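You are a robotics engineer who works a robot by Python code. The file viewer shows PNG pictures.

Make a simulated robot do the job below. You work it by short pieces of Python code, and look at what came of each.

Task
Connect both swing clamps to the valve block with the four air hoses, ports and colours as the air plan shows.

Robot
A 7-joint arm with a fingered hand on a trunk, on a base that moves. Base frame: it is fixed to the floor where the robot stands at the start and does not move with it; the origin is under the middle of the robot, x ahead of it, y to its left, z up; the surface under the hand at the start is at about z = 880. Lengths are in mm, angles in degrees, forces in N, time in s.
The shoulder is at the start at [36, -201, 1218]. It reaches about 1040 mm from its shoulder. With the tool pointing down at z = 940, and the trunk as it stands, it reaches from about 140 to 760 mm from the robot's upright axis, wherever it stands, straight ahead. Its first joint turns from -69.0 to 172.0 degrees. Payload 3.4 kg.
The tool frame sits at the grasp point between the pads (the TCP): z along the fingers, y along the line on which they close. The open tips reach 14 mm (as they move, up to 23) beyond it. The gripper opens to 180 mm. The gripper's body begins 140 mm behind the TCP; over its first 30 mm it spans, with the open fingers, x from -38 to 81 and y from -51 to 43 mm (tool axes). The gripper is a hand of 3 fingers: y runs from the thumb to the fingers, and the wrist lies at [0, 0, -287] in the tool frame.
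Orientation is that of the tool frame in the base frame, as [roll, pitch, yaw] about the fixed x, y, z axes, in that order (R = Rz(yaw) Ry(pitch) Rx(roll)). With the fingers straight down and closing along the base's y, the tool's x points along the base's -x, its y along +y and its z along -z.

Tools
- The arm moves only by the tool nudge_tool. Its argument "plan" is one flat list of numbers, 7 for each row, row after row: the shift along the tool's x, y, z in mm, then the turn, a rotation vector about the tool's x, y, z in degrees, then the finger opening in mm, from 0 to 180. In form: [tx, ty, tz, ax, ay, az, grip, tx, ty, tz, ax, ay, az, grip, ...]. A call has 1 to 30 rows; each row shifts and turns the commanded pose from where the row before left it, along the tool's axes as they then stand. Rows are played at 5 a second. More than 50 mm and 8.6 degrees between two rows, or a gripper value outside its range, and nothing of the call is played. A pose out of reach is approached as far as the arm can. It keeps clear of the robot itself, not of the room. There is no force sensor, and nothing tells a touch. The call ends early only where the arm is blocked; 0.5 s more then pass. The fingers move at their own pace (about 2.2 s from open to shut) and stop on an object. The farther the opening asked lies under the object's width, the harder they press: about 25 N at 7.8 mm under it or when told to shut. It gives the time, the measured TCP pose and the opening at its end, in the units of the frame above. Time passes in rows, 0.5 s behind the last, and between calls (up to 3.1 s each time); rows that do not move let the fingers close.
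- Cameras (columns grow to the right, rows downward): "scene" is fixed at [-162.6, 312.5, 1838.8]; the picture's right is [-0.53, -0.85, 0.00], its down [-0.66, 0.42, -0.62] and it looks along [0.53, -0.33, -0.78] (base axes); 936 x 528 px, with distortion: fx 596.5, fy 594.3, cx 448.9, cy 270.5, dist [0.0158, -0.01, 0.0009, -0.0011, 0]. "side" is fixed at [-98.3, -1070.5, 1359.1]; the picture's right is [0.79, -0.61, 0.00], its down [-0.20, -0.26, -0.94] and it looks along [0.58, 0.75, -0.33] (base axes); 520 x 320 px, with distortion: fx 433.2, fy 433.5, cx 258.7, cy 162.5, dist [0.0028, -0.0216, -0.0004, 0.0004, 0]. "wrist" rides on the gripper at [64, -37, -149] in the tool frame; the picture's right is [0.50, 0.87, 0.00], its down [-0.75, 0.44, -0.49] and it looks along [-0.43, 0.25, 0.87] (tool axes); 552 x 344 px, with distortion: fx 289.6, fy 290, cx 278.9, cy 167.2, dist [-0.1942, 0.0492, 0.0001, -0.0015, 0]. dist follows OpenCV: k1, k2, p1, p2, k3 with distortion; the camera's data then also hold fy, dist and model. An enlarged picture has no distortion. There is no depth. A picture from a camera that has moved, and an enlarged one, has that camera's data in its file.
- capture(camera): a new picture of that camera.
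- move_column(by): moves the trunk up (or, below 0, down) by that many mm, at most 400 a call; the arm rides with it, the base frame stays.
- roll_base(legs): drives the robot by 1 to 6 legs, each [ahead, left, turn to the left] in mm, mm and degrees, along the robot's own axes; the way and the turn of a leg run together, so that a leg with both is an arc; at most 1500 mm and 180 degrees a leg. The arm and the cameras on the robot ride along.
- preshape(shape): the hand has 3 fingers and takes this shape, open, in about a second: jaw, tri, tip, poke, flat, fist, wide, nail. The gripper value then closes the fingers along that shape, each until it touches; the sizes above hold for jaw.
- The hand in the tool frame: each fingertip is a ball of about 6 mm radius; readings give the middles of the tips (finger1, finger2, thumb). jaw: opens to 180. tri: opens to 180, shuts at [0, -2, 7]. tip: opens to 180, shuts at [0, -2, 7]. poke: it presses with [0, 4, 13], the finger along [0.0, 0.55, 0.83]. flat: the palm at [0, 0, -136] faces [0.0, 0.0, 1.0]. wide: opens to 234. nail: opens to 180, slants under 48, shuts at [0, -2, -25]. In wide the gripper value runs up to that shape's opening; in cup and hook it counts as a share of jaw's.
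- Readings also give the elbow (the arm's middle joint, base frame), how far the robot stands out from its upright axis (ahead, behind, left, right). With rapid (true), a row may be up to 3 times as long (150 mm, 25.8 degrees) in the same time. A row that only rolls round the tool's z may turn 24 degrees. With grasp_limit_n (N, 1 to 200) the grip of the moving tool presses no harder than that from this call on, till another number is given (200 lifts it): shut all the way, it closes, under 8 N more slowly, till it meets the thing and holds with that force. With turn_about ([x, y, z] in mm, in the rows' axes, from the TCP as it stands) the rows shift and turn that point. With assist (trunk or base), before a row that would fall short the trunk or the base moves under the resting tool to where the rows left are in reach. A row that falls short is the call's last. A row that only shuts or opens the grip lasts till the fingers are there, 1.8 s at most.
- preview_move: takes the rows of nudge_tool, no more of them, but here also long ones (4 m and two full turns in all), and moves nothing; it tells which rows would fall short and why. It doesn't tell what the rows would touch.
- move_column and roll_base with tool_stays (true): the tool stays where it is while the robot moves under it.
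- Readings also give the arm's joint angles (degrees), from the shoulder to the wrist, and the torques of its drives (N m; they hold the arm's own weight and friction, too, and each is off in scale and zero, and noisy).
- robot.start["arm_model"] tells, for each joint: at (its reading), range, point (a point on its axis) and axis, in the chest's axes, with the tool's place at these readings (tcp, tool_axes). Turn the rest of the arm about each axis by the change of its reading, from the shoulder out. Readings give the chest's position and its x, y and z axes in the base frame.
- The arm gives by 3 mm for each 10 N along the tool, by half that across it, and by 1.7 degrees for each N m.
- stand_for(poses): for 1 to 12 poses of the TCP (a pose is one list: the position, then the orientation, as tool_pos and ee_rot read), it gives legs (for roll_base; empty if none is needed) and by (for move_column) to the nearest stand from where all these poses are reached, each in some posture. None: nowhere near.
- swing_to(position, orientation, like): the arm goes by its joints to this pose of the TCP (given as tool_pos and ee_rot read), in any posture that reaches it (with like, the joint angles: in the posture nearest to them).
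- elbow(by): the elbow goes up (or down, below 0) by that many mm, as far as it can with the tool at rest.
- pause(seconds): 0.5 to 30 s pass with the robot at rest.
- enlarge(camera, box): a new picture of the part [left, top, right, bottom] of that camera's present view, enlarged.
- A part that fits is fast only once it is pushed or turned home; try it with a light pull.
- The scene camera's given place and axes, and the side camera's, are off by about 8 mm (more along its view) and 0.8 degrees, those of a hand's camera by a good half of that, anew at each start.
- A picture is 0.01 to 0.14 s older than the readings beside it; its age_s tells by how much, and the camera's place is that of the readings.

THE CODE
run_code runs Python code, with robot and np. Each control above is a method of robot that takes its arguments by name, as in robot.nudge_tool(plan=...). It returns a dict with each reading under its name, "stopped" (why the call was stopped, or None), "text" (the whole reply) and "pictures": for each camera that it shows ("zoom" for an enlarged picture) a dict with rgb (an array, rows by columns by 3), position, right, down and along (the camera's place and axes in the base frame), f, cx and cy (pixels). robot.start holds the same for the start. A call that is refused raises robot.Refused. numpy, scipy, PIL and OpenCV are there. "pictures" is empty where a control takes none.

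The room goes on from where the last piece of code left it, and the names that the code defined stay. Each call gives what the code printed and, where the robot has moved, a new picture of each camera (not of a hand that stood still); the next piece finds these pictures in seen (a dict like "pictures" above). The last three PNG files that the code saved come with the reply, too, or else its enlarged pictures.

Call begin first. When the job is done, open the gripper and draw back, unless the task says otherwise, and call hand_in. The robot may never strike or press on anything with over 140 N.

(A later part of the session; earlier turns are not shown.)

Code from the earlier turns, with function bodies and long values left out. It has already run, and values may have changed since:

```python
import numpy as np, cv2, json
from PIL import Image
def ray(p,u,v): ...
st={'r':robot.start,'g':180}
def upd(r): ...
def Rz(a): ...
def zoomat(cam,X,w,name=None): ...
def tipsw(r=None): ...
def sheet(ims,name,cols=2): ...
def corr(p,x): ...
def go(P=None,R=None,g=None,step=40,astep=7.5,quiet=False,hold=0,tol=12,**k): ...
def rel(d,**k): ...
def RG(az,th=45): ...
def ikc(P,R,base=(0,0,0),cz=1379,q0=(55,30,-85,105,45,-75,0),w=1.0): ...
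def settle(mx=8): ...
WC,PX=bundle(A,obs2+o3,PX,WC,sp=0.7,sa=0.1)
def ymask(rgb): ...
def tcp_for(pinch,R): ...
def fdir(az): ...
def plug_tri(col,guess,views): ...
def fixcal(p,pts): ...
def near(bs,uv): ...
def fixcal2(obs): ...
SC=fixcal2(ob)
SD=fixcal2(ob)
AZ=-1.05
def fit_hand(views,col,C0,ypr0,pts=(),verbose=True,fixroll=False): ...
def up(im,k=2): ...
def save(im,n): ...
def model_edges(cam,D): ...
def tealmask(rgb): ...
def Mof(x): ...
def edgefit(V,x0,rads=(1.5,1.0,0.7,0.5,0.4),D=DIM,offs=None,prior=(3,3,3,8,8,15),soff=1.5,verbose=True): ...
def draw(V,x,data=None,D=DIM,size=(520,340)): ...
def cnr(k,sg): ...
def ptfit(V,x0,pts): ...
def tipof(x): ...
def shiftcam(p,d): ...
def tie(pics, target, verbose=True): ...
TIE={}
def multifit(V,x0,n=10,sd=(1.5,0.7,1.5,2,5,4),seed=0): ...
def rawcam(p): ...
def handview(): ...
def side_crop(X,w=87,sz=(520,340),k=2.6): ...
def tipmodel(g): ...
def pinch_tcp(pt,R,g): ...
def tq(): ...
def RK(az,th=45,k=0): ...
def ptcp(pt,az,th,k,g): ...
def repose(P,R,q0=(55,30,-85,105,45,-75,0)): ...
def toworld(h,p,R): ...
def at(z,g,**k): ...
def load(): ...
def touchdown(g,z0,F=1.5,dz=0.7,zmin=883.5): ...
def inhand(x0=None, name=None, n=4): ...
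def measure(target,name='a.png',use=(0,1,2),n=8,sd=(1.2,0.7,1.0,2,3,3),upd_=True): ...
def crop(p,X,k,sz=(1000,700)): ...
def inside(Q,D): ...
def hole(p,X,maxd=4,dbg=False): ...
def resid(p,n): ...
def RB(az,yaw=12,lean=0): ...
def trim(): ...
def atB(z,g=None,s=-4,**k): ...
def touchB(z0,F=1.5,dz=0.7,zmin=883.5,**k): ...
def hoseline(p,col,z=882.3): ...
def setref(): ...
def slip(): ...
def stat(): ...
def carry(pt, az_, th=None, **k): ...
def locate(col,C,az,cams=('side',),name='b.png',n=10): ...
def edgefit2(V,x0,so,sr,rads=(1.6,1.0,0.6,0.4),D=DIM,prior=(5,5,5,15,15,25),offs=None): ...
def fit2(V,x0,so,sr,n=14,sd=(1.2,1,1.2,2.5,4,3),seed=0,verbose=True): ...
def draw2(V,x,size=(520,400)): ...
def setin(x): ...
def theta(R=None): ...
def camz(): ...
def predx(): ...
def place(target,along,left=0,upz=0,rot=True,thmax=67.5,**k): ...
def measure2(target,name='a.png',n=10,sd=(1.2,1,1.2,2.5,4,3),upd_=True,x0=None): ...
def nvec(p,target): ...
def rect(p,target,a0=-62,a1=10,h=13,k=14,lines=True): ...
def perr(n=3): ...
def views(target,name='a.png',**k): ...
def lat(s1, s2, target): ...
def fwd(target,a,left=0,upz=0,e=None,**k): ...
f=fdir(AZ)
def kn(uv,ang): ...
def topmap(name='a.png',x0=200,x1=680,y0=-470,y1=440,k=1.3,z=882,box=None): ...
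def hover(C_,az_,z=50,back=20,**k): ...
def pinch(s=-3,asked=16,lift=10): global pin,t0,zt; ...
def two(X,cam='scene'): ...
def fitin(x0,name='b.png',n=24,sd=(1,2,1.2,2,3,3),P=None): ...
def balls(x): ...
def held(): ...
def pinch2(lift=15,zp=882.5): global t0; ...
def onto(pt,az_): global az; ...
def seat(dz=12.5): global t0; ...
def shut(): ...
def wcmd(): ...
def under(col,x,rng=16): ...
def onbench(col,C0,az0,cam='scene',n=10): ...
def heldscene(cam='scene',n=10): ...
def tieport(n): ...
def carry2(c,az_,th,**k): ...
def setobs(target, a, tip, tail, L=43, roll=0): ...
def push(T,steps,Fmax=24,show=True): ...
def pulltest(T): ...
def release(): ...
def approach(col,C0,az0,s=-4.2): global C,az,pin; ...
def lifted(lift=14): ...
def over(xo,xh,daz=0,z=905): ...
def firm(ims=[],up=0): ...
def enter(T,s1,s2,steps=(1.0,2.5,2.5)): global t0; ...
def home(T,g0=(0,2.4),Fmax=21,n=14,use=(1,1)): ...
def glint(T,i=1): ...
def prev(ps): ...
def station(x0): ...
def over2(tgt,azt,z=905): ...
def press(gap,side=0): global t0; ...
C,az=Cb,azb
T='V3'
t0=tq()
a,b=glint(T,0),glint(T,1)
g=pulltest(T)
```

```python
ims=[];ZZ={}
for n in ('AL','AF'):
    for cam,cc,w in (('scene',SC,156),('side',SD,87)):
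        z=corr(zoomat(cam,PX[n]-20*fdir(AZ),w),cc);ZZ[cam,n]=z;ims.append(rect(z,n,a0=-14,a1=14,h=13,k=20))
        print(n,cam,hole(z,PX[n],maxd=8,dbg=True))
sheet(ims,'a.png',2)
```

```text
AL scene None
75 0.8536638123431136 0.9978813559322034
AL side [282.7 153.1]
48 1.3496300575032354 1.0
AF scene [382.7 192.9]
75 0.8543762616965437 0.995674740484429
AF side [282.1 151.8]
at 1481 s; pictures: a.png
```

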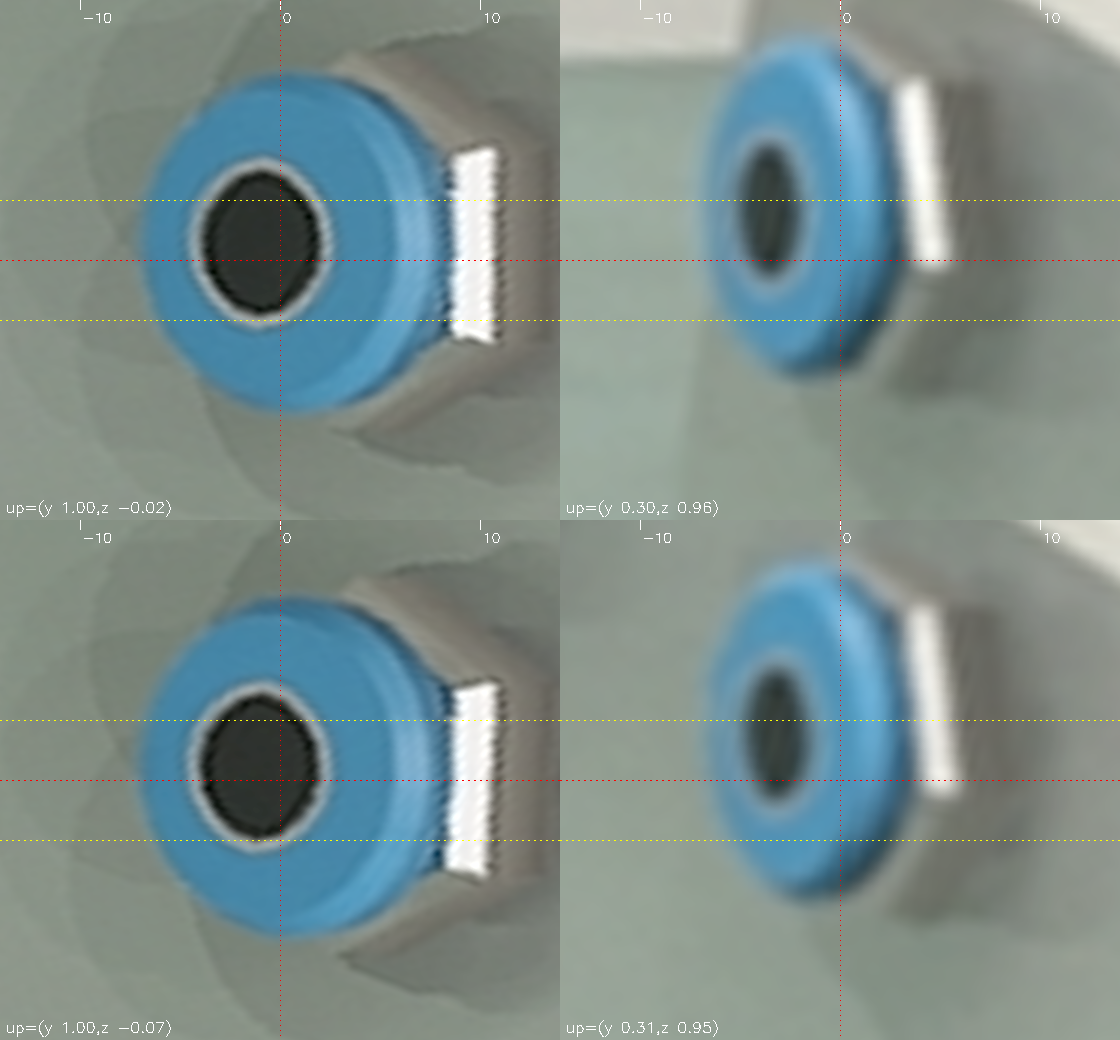

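```python
TIE['scene','AL']=-(-0.95*f+0.85*nvec(ZZ['scene','AL'],'AL'));TIE['scene','AF']=-(-1.0*f+0.65*nvec(ZZ['scene','AF'],'AF'))
z=ZZ['side','AL'];o,d=ray(z,*hole(z,PX['AL'],maxd=8));v=PX['AL']-o;TIE['side','AL']=v-d*(v@d)
x1,z1=onbench('b',np.array([262,173,886.7]),82)
x=approach('b',x1[:3],x1[3])
xo,zo=onbench('o',np.array([360,176,886.7]),83)
sheet(draw2([zo],xo)+draw2([z1],x1),'c.png')
```

```text
plug [261.05, 172.79, 81.62] med res 0.1 263
bench [261.3, 172.5, 886.7, 82.2, -1.5, 0.7]
at [258.3 154.1 946.9] err [-0.6 -1.1 -2.1] [-0.1  0.3  0. ] q [  84.   47. -139.  134.   -1.  -21.   -3.] gap 30.4
  rest 1 [258.3 154.1 946.9] err [-0.6 -1.1 -2.1] [-0.1  0.3  0. ] tq [15.78, 0.56, 5.98, 5.11, -0.7, 0.34, 0.0]
plug [263.34, 174.89, 81.68] med res 0.08 457
located [263.4, 175.1, 886.7, 81.7, -1.9, -0.1] [142, 138, 137, 135]
  rest 1 [265.2 171.3 902.9] err [ 2.2 -1.1  0.6] [-0.3  0.1 -0. ] tq [16.18, 1.29, 6.04, 5.3, -0.67, 0.34, 0.0]
  136 [262.9, 174.6, 886.8, 81.6, -1.5, -0.1]
  135 [262.9, 174.4, 886.9, 81.6, -1.5, -0.1]
  135 [262.9, 174.6, 886.8, 81.6, -1.5, -0.1]
[262.9, 174.6, 886.8, 81.6, -1.5, -0.1] [[-4.0, 15.8, 4.6], [15.8, 0.1, 22.4], [-3.5, -15.7, 3.5]]
plug [359.22, 176.53, 83.36] med res 0.2 247
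bench [359.3, 175.7, 886.7, 83.2, -1.0, 0.1]
at 1492 s; pictures: scene, wrist, side, a.png, c.png
```

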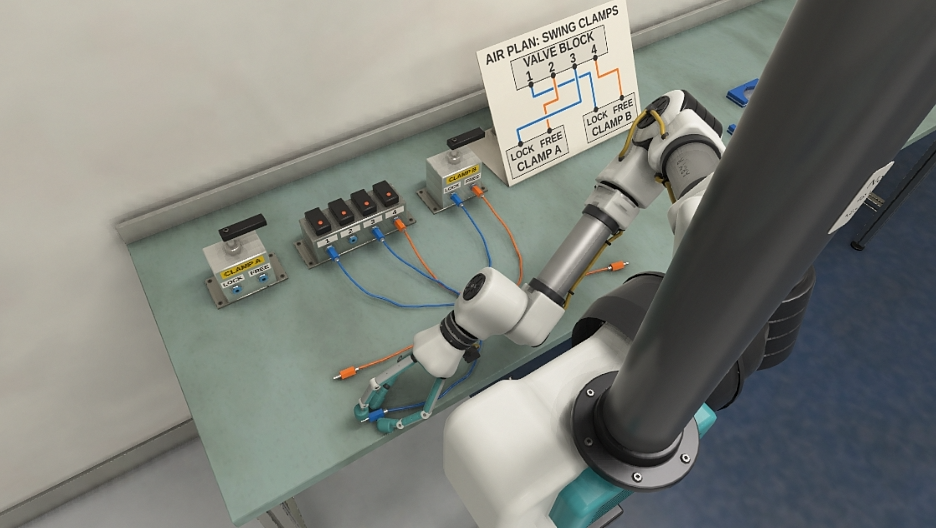

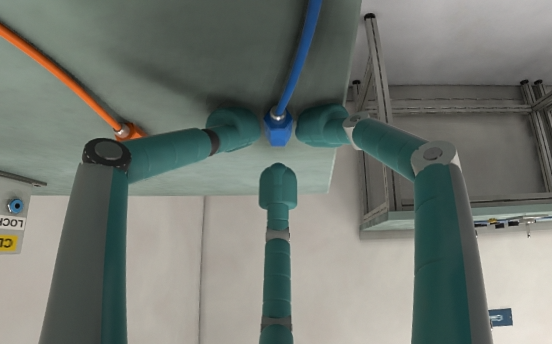

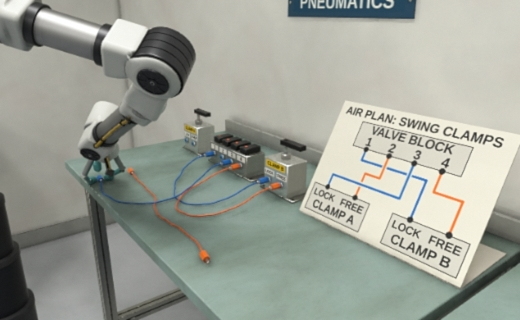

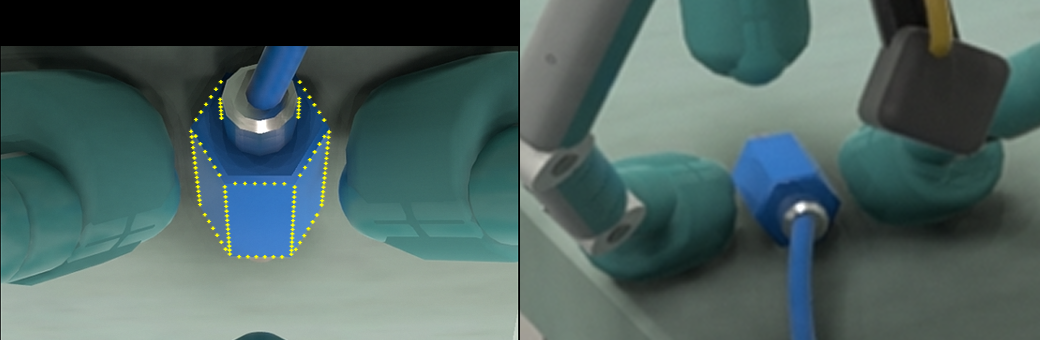

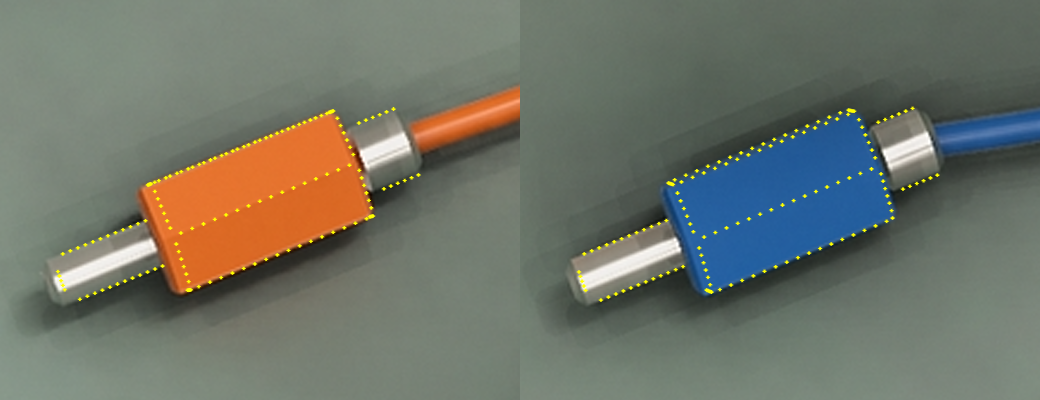

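```python
C0=C.copy();x=lifted(14)
tgt=C0+np.r_[(xo-x1)[:2],0]-2*fdir(83)
onto(C0+[50,6,0],az-3)
if held()[0][1]<12.5: x=over2(tgt,78)
topmap('c.png',box=[180,160,700,500]);
```

```text
press [ 2.  -1.2 12. ] [886.9 905.4 886.2]
[ 1.7 -1.5  9.7] ([13.7, 9.3, 13.3], 19.7)
[ 0.2  1.1 -1.2] ([14.9, 9.5, 13.9], 17.5)
  93 [263.1, 173.8, 894.7, 80.6, -1.0, 0.4]
  92 [263.1, 173.8, 894.7, 80.6, -1.0, 0.5]
  92 [263.1, 173.6, 894.8, 80.6, -1.0, 0.5]
[[-3.8, 13.3, 1.7], [7.9, 1.5, 13.8], [-2.5, -12.0, 1.9]]
([14.7, 8.6, 13.0], 17.6)
([13.0, 14.6, 13.9], 16.3)
[  82.   40. -134.  119.    6.  -13.   -2.] [267.5, -328.4, 1311.7]
  18 [360.6, 172.8, 902.5, 74.5, 8.1, -4.2]
  18 [359.0, 179.6, 906.0, 82.5, -8.9, 0.7]
  16 [361.9, 170.9, 907.1, 70.1, -3.5, -5.1]
[[-1.3, 11.7, 5.0], [11.8, -1.1, 21.4], [-0.0, -11.9, 3.8]]
at 1511 s; pictures: scene, wrist, side, b.png, a.png, c.png
```

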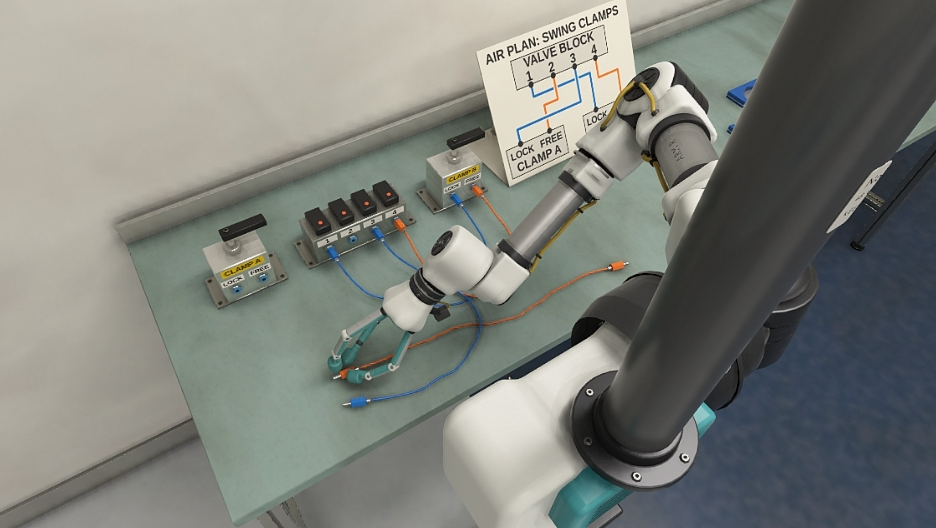

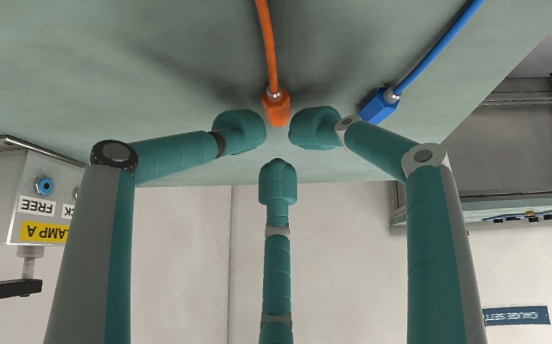

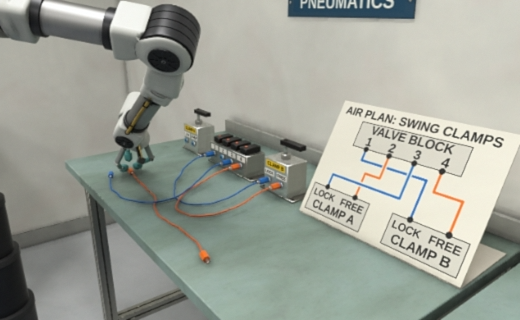

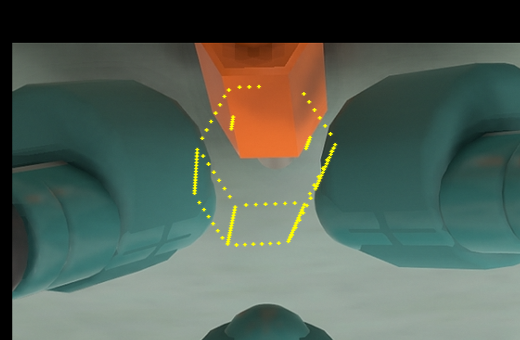

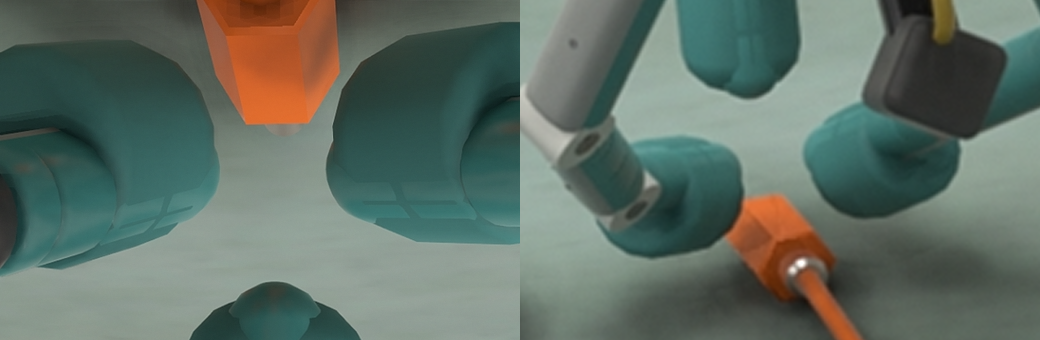

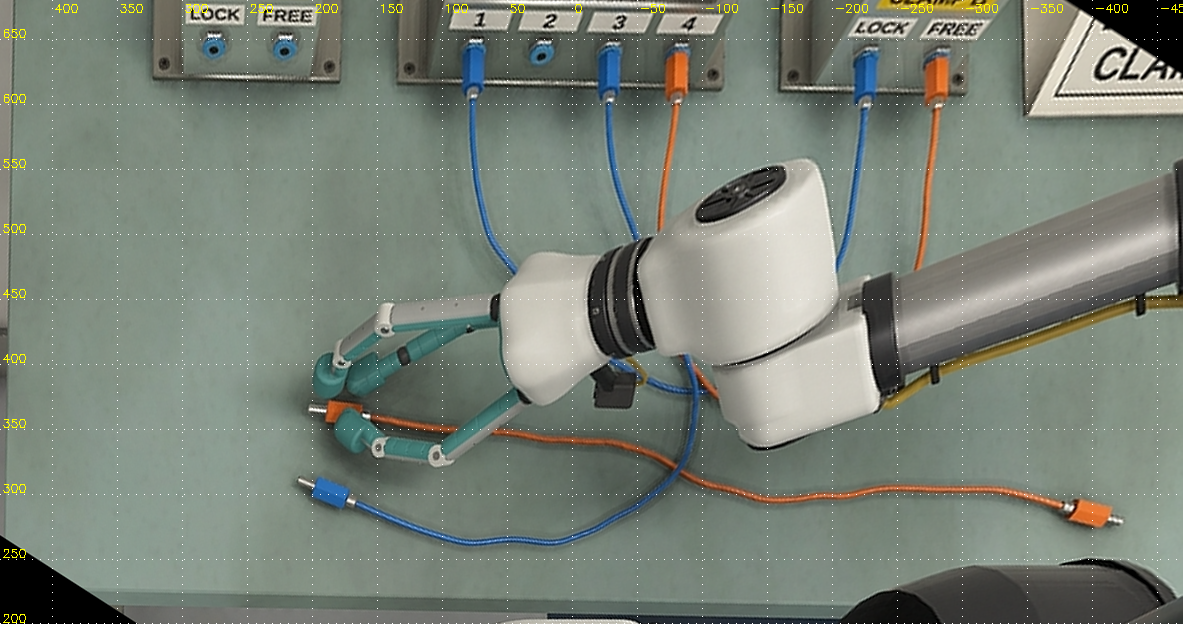

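```python
rel([0,0,35],g=30,step=10,quiet=True)
x1,z1=onbench('b',np.array([299,188,886.7]),66)
TH=45;x=approach('b',x1[:3],x1[3])
TH=58;at(892,24,step=4,astep=3,hold=2);settle();print(camz(),st['r']['joint angles'])
x=station(np.r_[C,az,-1.3,0]);C=x[:3].copy();az=x[3];pin=C-4.2*fdir(az)
```

```text
plug [298.61, 186.46, 67.36] med res 0.12 272
bench [298.9, 186.6, 886.7, 67.8, -0.7, 0.5]
at [293.5 170.7 949.7] err [1.2 0.3 0.7] [-0.1  0.1  0.3] q [  76.   45. -131.  135.   -4.  -36.    8.] gap 30.1
  rest 1 [293.3 170.7 949.7] err [1.  0.3 0.7] [-0.1  0.2  0.2] tq [15.73, 1.08, 6.21, 5.66, -0.83, 0.27, 0.01]
plug [301.74, 188.56, 67.74] med res 0.07 466
located [301.9, 188.9, 886.7, 67.8, -1.8, -0.1] [149, 148, 147, 147]
  rest 1 [302.6 184.3 902.4] err [ 1.7 -2.   0.1] [-0.3 -0.2 -0.1] tq [15.87, 1.66, 6.14, 5.77, -0.81, 0.24, -0.02]
  134 [300.6, 187.4, 887.3, 67.9, -1.3, 0.1]
  134 [300.7, 187.5, 887.2, 67.9, -1.4, 0.1]
  133 [300.7, 187.5, 887.2, 67.9, -1.4, 0.1]
[300.6, 187.4, 887.3, 67.9, -1.3, 0.1] [[-1.6, 14.8, 3.7], [17.8, -0.0, 22.1], [-2.4, -16.4, 3.6]]
  rest 1 [301.  181.2 903.3] err [ 2.4 -1.3 -0. ] [-0.1 -0.1 -0. ] tq [12.66, 4.65, 5.71, 6.53, -0.5, 0.19, -0.01]
919.5371630432473 [46.9, 50.0, -110.3, 118.9, -32.3, -19.1, 16.2]
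  130 [300.3, 187.9, 887.6, 67.9, -0.5, -0.1]
  130 [300.3, 188.0, 887.6, 67.9, -0.6, -0.1]
  130 [300.3, 188.0, 887.6, 67.9, -0.5, -0.1]
[300.3, 187.9, 887.6, 67.9, -0.5, -0.1] [[-3.8, 14.9, 4.5], [10.6, 0.0, 27.0], [-4.5, -16.3, 4.2]]
at 1529 s; pictures: scene, wrist, side, a.png
```

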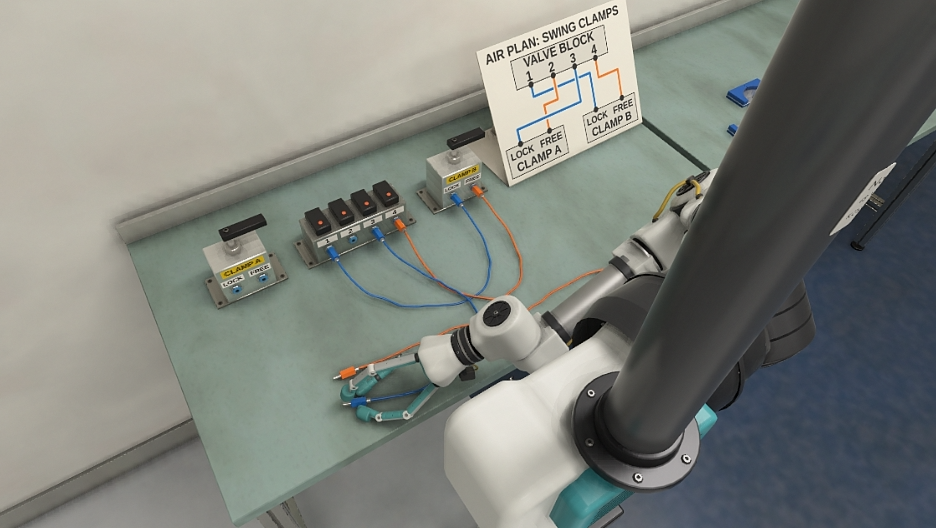

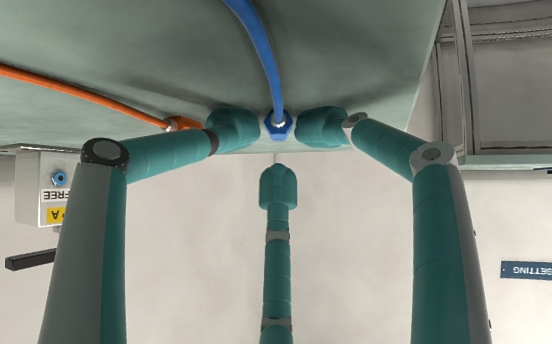

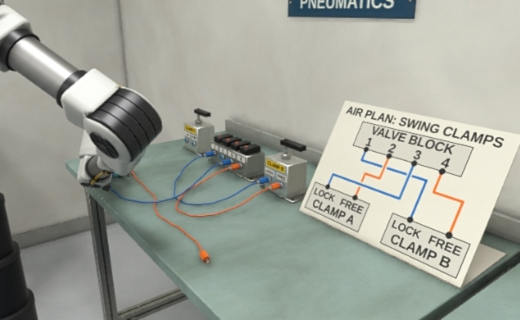

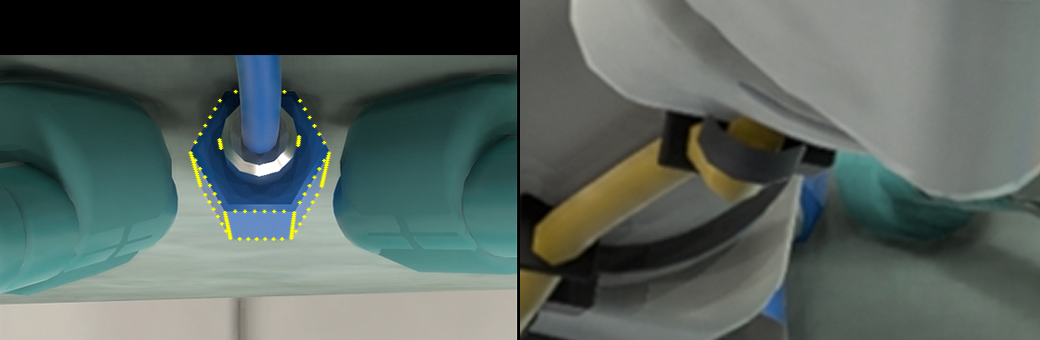

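```python
def pinch3(lim=3,zp=883,lift=10,asked=16):
    global t0
    at(891,24,hold=2,grasp_limit_n=lim);t0=tq()
    for z in (887,zp): at(z,24,hold=2,step=2.5)
    print('press',load(),tipsw()[:,2].round(1))
    at(zp,asked,hold=10,grasp_limit_n=lim);print(load(),held())
    P,R=st['cmd'];x=fitin(np.r_[P+RG(az,TH)@[0,7,7]+4*fdir(az)+[0,0,1],az,-1,0],sd=(1,2,1.5,2,3,4),n=14,name=None);print(balls(x));setin(x)
    ims=[handview()['rgb'][:340,:520]]
    rel([0,0,lift],step=2,hold=2,quiet=True);print(load(),held())
    x=fitin(predx(),sd=(1,2,1.5,2,3,4),n=14,name=None);print(balls(x));setin(x);ims+=[handview()['rgb'][:340,:520]]
    return x,ims
x,ims=pinch3()
for i in range(2):
    upd(robot.pause(seconds=5));print(held());x=fitin(predx(),sd=(1,2,1.5,2,3,4),n=14,name='b.png');print(balls(x));setin(x);ims+=[handview()['rgb'][:340,:520]]
sheet(ims,'a.png')
```

```text
press [ 1.9  1.7 11.5] [886.6 908.3 885.9]
[ 3.3 -0.6 11.1] ([15.8, 11.7, 12.7], 18.4)
  69 [300.8, 190.1, 883.7, 68.6, 4.9, 10.2]
  68 [300.9, 191.6, 883.4, 70.9, -2.4, -0.8]
  67 [301.3, 192.6, 883.4, 71.0, -2.4, -1.2]
[[-5.2, 14.4, -2.4], [0.8, 2.4, 15.9], [-6.5, -11.1, 1.3]]
[ 0.4  0.9 -0.9] ([14.5, 10.9, 13.9], 16.8)
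  84 [299.4, 188.2, 892.9, 67.2, -0.8, -1.1]
  61 [299.2, 187.7, 895.3, 71.6, 2.2, 21.6]
  58 [295.4, 182.1, 893.2, 67.8, 0.2, 12.3]
[[-3.7, 12.3, 1.3], [4.6, -2.1, 15.8], [-3.8, -12.8, -0.4]]
([15.2, 10.7, 12.5], 16.2)
  85 [299.2, 188.0, 892.8, 66.9, -2.4, -4.9]
  84 [299.2, 187.9, 892.8, 66.9, -2.4, -5.0]
  84 [299.2, 188.0, 892.8, 66.9, -2.4, -4.9]
[[-4.1, 12.5, 2.1], [5.1, -2.4, 15.5], [-3.4, -11.9, -0.1]]
([14.0, 14.2, 15.7], 15.4)
  86 [299.5, 187.7, 891.4, 67.6, -2.0, -7.9]
  86 [299.5, 187.6, 891.5, 67.6, -2.0, -8.0]
  85 [299.4, 187.5, 891.5, 67.6, -2.0, -8.0]
[[-1.6, 11.7, 3.1], [8.2, -3.2, 19.0], [-3.2, -14.2, -1.5]]
at 1547 s; pictures: scene, wrist, side, b.png, a.png
```

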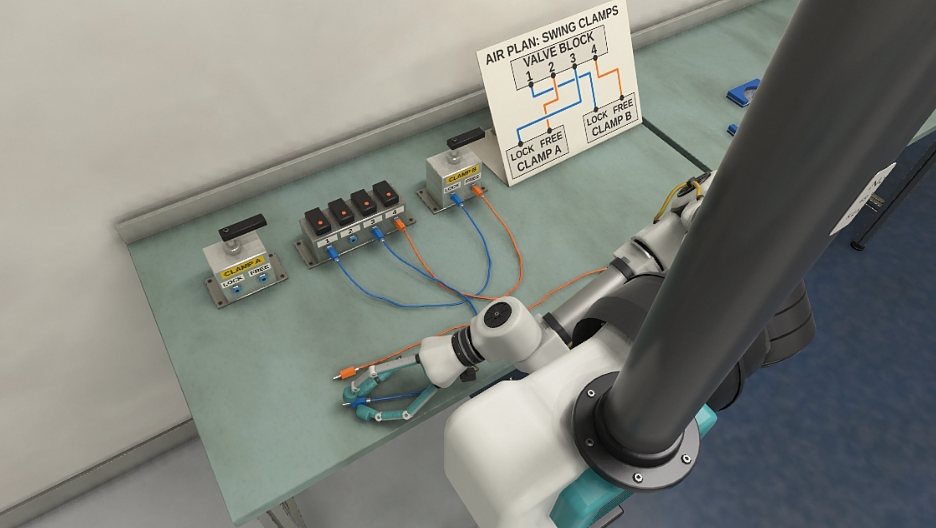

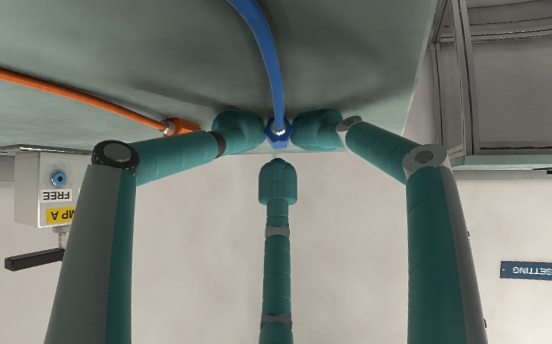

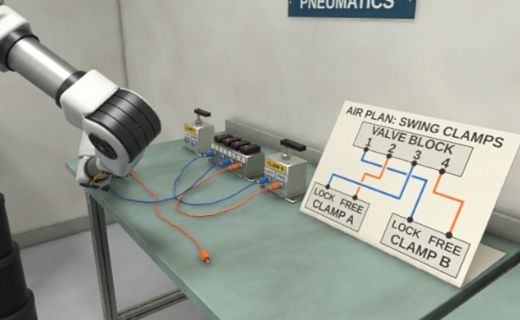

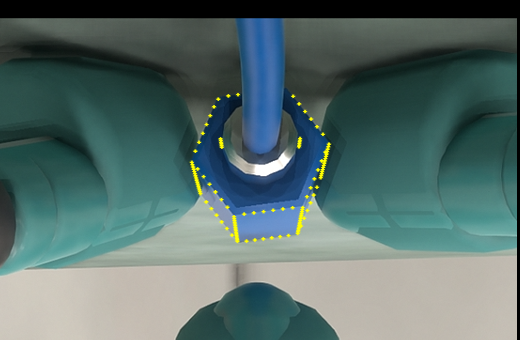

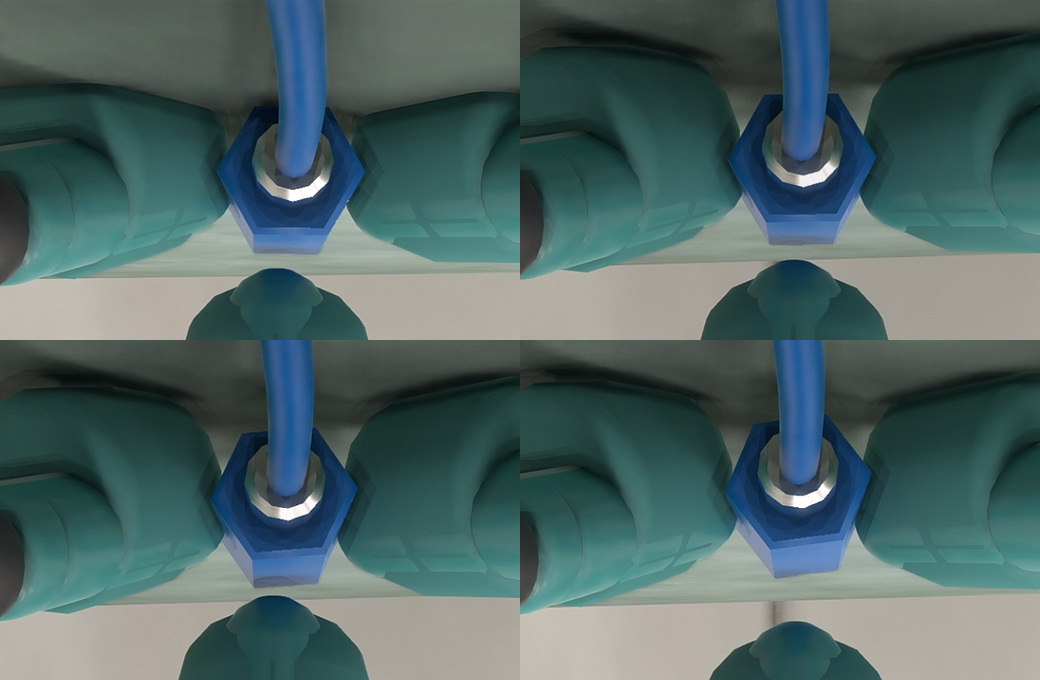

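```python
tgt=C+np.r_[(xo-x1)[:2],0]-2*fdir(83)
x=over2(tgt,75,z=904.5);print(held())
```

```text
([14.0, 14.2, 13.6], 15.4)
[  57.   50. -111.  111.  -27.   -2.   16.] [181.3, -369.2, 1216.8]
  98 [360.1, 175.2, 904.4, 72.7, -6.6, -10.0]
  98 [360.1, 175.2, 904.4, 72.8, -6.6, -10.0]
  98 [360.1, 175.3, 904.4, 72.8, -6.6, -10.0]
[[-2.0, 11.2, 3.8], [9.7, -3.8, 18.3], [-1.8, -13.0, -0.7]]
([14.0, 14.2, 13.6], 15.4)
at 1554 s; pictures: scene, wrist, side, b.png, a.png
```

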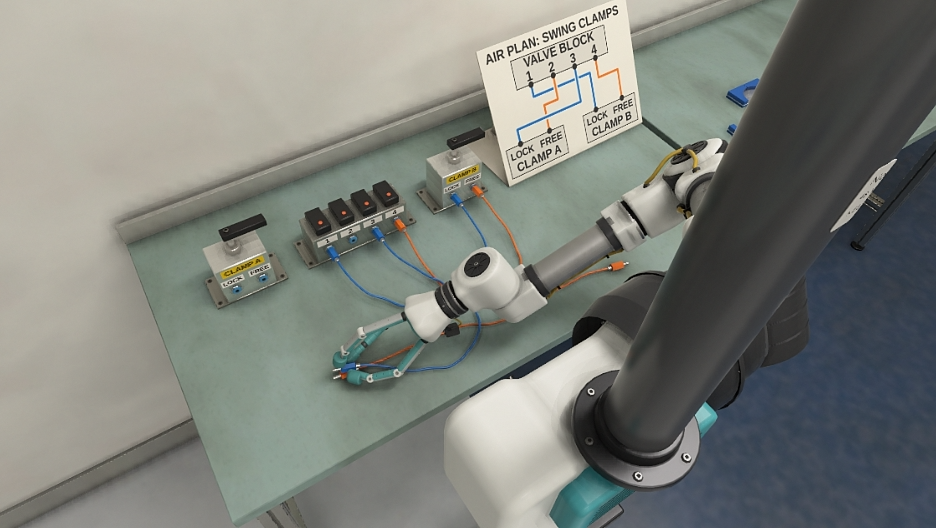

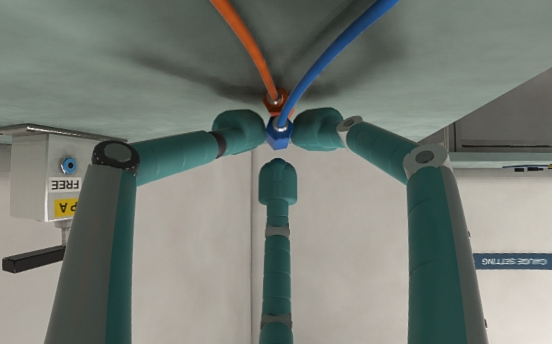

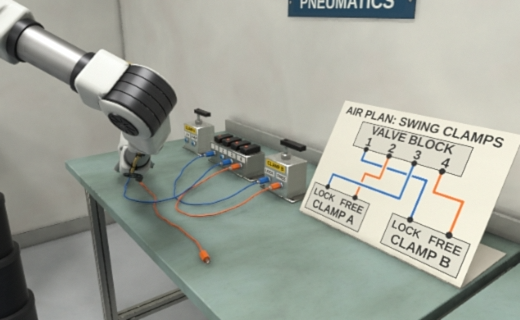

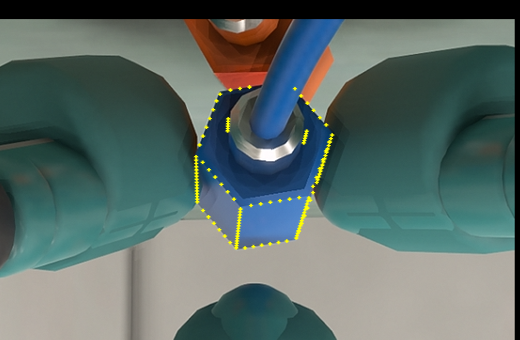

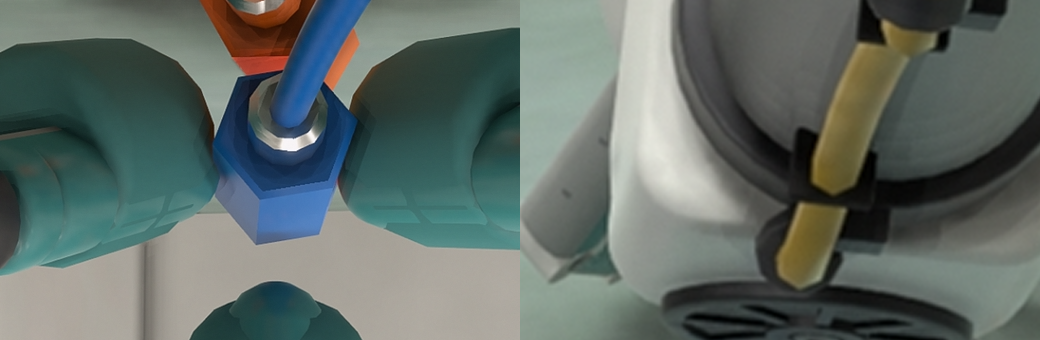

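```python
def firm(ims=[],up=0,lift=18):
    if up: rel([0,0,up],hold=1,quiet=True)
    go(g=0,hold=8,grasp_limit_n=12,quiet=True);print(load(),held())
    rel([0,0,lift],step=3,hold=3,quiet=True);print(load(),held())
    P,R=st['cmd'];x=fitin(np.r_[P+RG(az,TH)@[0,1.5,7]+[0,0,1],az,max(62-TH,6),0],n=30,sd=(1,2,1.2,2,4,3));print(balls(x));setin(x)
    sheet(ims+[handview()['rgb'][:340,:520],side_crop(x[:3])],'a.png');return x
x,b,ims=press(5.2)
if max(b[0,2],b[2,2])<-2.3 and min(b[0,2],b[2,2])>-6.5: x=firm(ims)
```

```text
[-0.5 -0.3  1. ] ([13.9, 14.2, 13.7], 15.5)
[-0.1  0.8  0.5] ([13.9, 14.2, 13.7], 15.5)
[-0.2 -1.   0.6] ([14.3, 14.2, 13.8], 15.5)
[0.6 1.2 0.2] ([14.3, 15.2, 14.6], 15.5)
[ 0.4  1.  -0.6] ([14.1, 15.2, 14.6], 15.4)
  84 [361.5, 171.7, 903.5, 66.1, 1.8, -9.9]
  78 [358.5, 173.4, 902.0, 78.1, -1.1, -6.8]
  73 [360.1, 170.9, 903.5, 70.8, 2.5, -11.5]
[[-2.6, 14.1, -4.6], [10.2, 1.1, 13.0], [1.5, -10.1, -8.5]]
at 1562 s; pictures: scene, wrist, side, b.png, a.png
```

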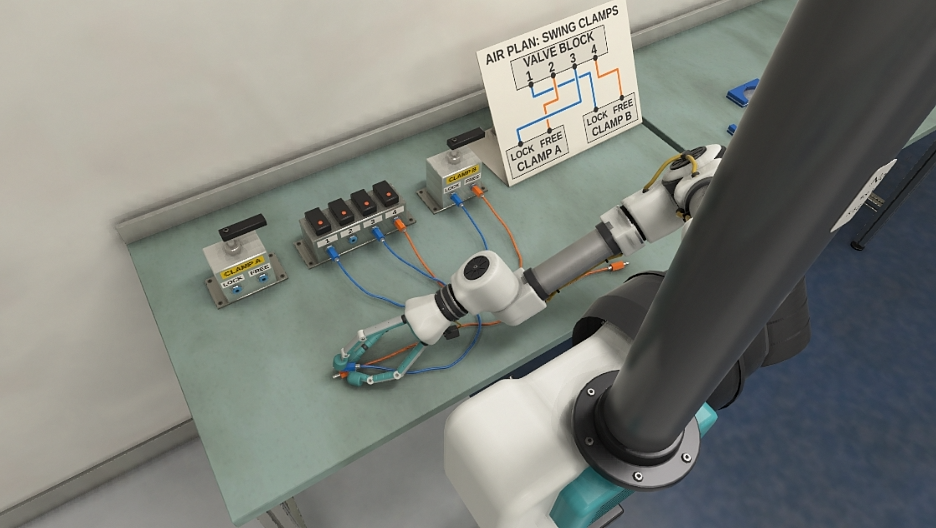

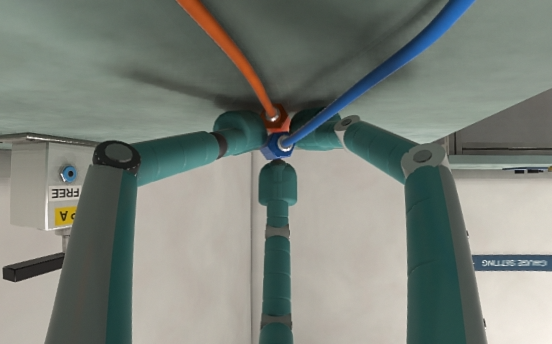

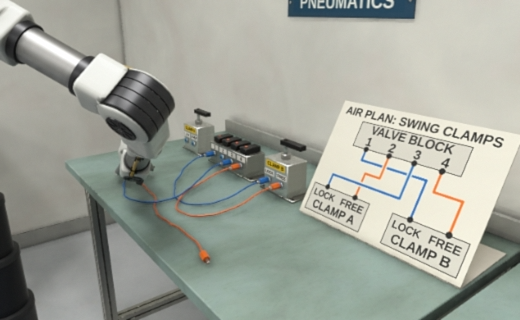

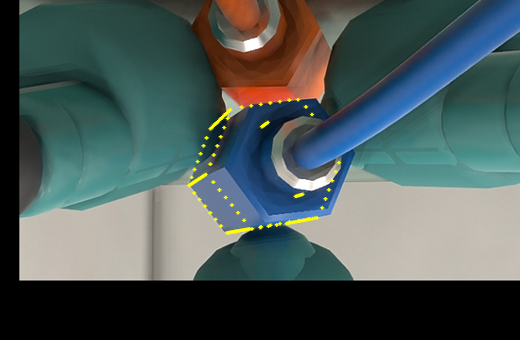

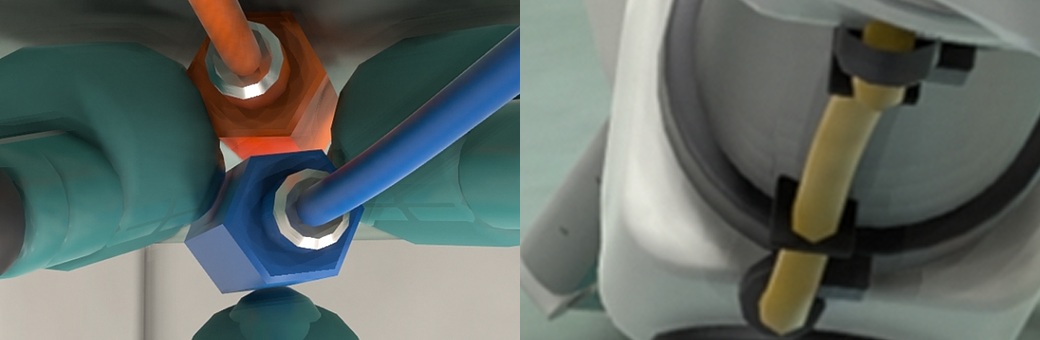

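```python
P,R=st['cmd'];c=predx()[:3];Rn=Rz(-7)@R;az-=7
go(c+Rz(-7)@(P-c)+[0,0,2]-2*fdir(az),Rn,step=1,astep=1.5,hold=3,quiet=True)
x=fitin(np.r_[c[:2],902,62,0,-9],n=30,sd=(1.5,2,1.5,4,4,5));b=np.array(balls(x));print(b.tolist(),az);setin(x)
```

```text
84 [360.5, 169.4, 905.5, 59.3, 1.7, -9.6]
  82 [360.4, 169.1, 905.5, 59.1, 1.7, -9.6]
  66 [359.8, 165.2, 905.3, 64.2, 2.8, -17.7]
[[-2.1, 14.1, -4.6], [10.8, 1.2, 13.0], [2.0, -10.1, -8.4]] 68.26994658810392
at 1564 s; pictures: scene, wrist, side, b.png
```

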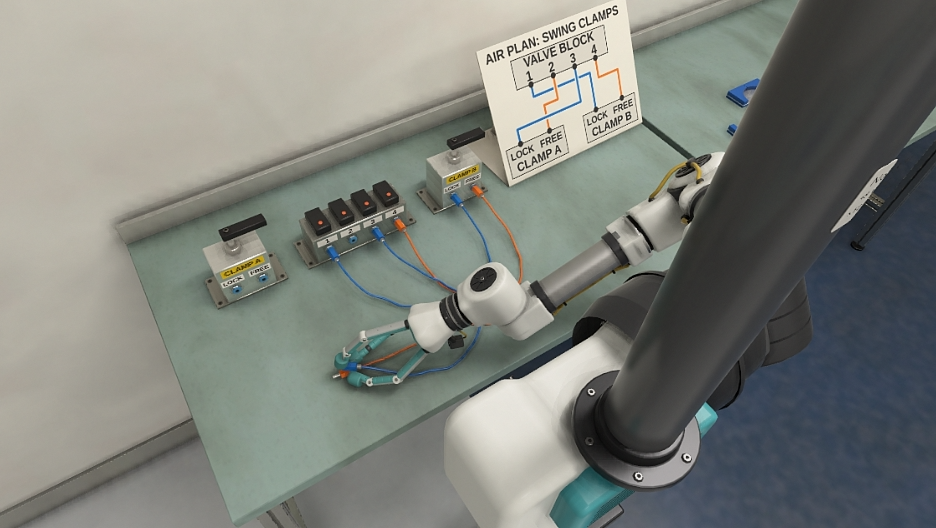

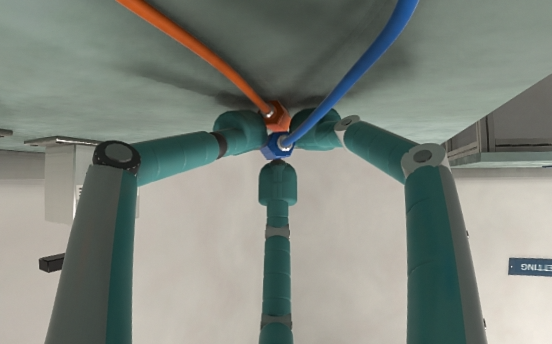

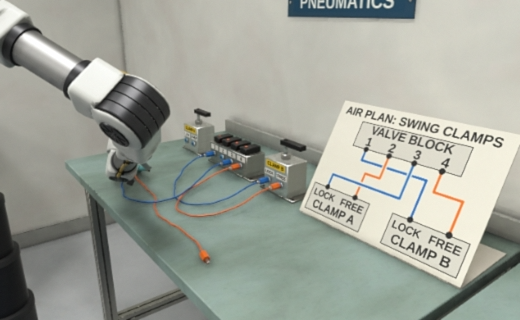

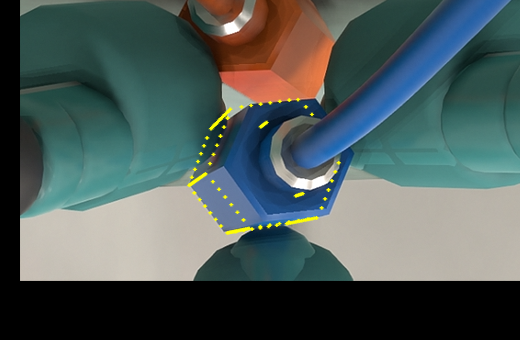

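```python
go(g=0,hold=10,grasp_limit_n=12,quiet=True);print(load(),held())
ims=[handview()['rgb'][:340,:520]]
upd(robot.pause(seconds=3));rel([0,0,8],step=3,hold=3,quiet=True);print(load(),held())
P,R=st['cmd'];x=fitin(np.r_[P+RG(az,TH)@[0,1.5,7]+[0,0,1],az-6,6,-4],n=40,sd=(1.2,2,1.2,5,5,4));print(balls(x),az);setin(x)
sheet(ims+two(x[:3]),'a.png')
```

```text
[ 0.9  1.1 -0.7] ([10.6, 10.8, 11.6], 14.9)
[ 0.4  0.2 -0.4] ([11.4, 11.4, 11.6], 15.6)
  88 [360.7, 172.6, 913.7, 63.4, 7.9, -3.8]
  86 [360.6, 172.3, 913.8, 63.4, 7.9, -3.9]
  81 [360.6, 172.6, 913.7, 63.7, 8.1, -3.4]
[[-3.9, 9.7, -5.5], [3.6, -0.9, 10.3], [-1.5, -9.6, -6.4]] 68.26994658810392
at 1571 s; pictures: scene, wrist, side, b.png, a.png
```

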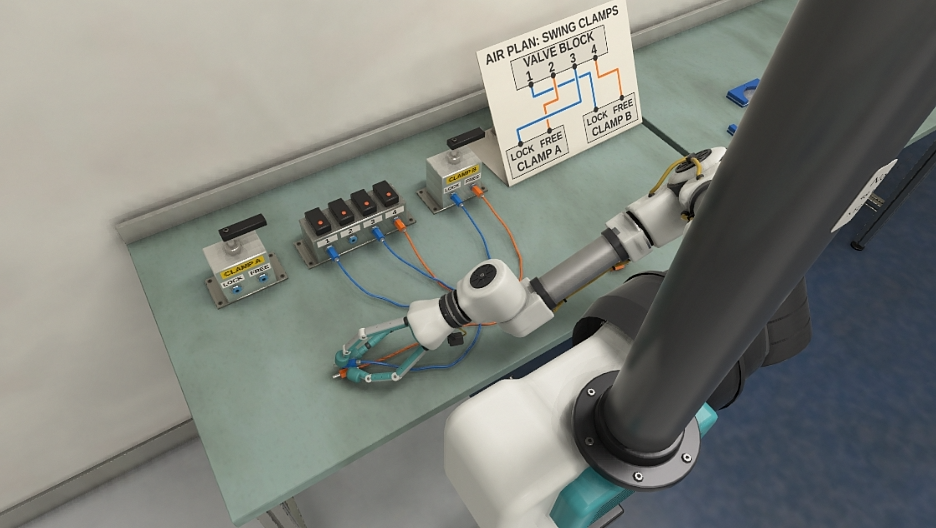

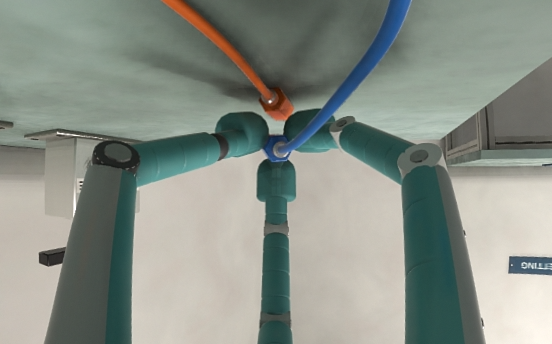

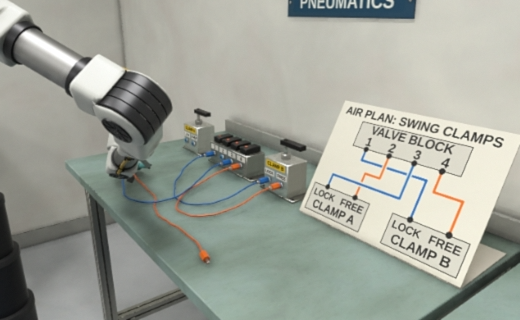

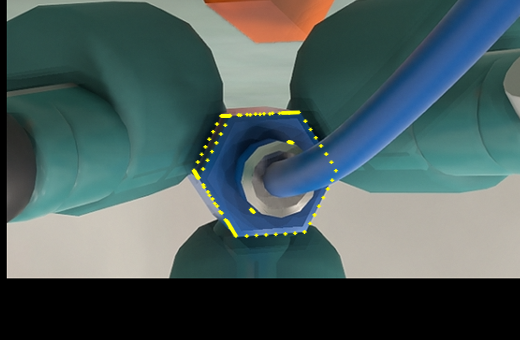

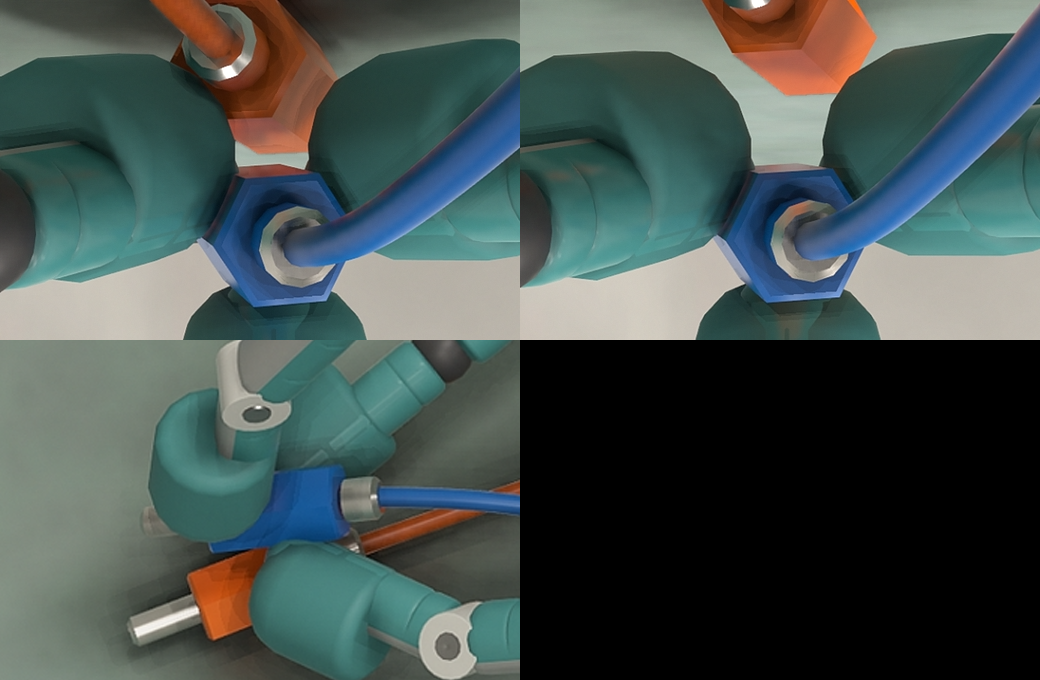

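```python
xp=predx();xp[3]-=3;xp[4]=9;setin(xp)
prev([([400,215,965],RK(50,60,1)),([460,260,970],RK(28,64,1)),([520,276,945],RK(7,67,1)),([595,276,923],RK(7,68,1))])
r=st['r'];base=tuple(r['robot x, y, heading']);cz=r['chest position'][2]
for P_,a in (([520,276,945],7),([595,276,923],7),([595,276,923],-1),([595,224,923],-1)):
    print(P_,a,ikc(np.array(P_,float),RK(a,68,1),base,cz,q0=(65,20,-112,106,-10,-90,52)))
```

```text
every row is in reach
fingertips at the last pose, as now bent (base frame): [[598.0, 283.0, 915.0], [606.0, 274.0, 931.0], [601.0, 264.0, 916.0]]
[520, 276, 945] 7 ([25, 4, -78, 87, -42, -70, 23], 0.0, 27)
[595, 276, 923] 7 ([35, 3, -83, 74, -35, -64, 32], 0.0, 26)
[595, 276, 923] -1 ([37, -2, -85, 69, -33, -72, 37], 0.0, 21)
[595, 224, 923] -1 ([32, 4, -79, 76, -37, -69, 32], 0.0, 27)
at 1571 s; pictures: scene, wrist, side
```

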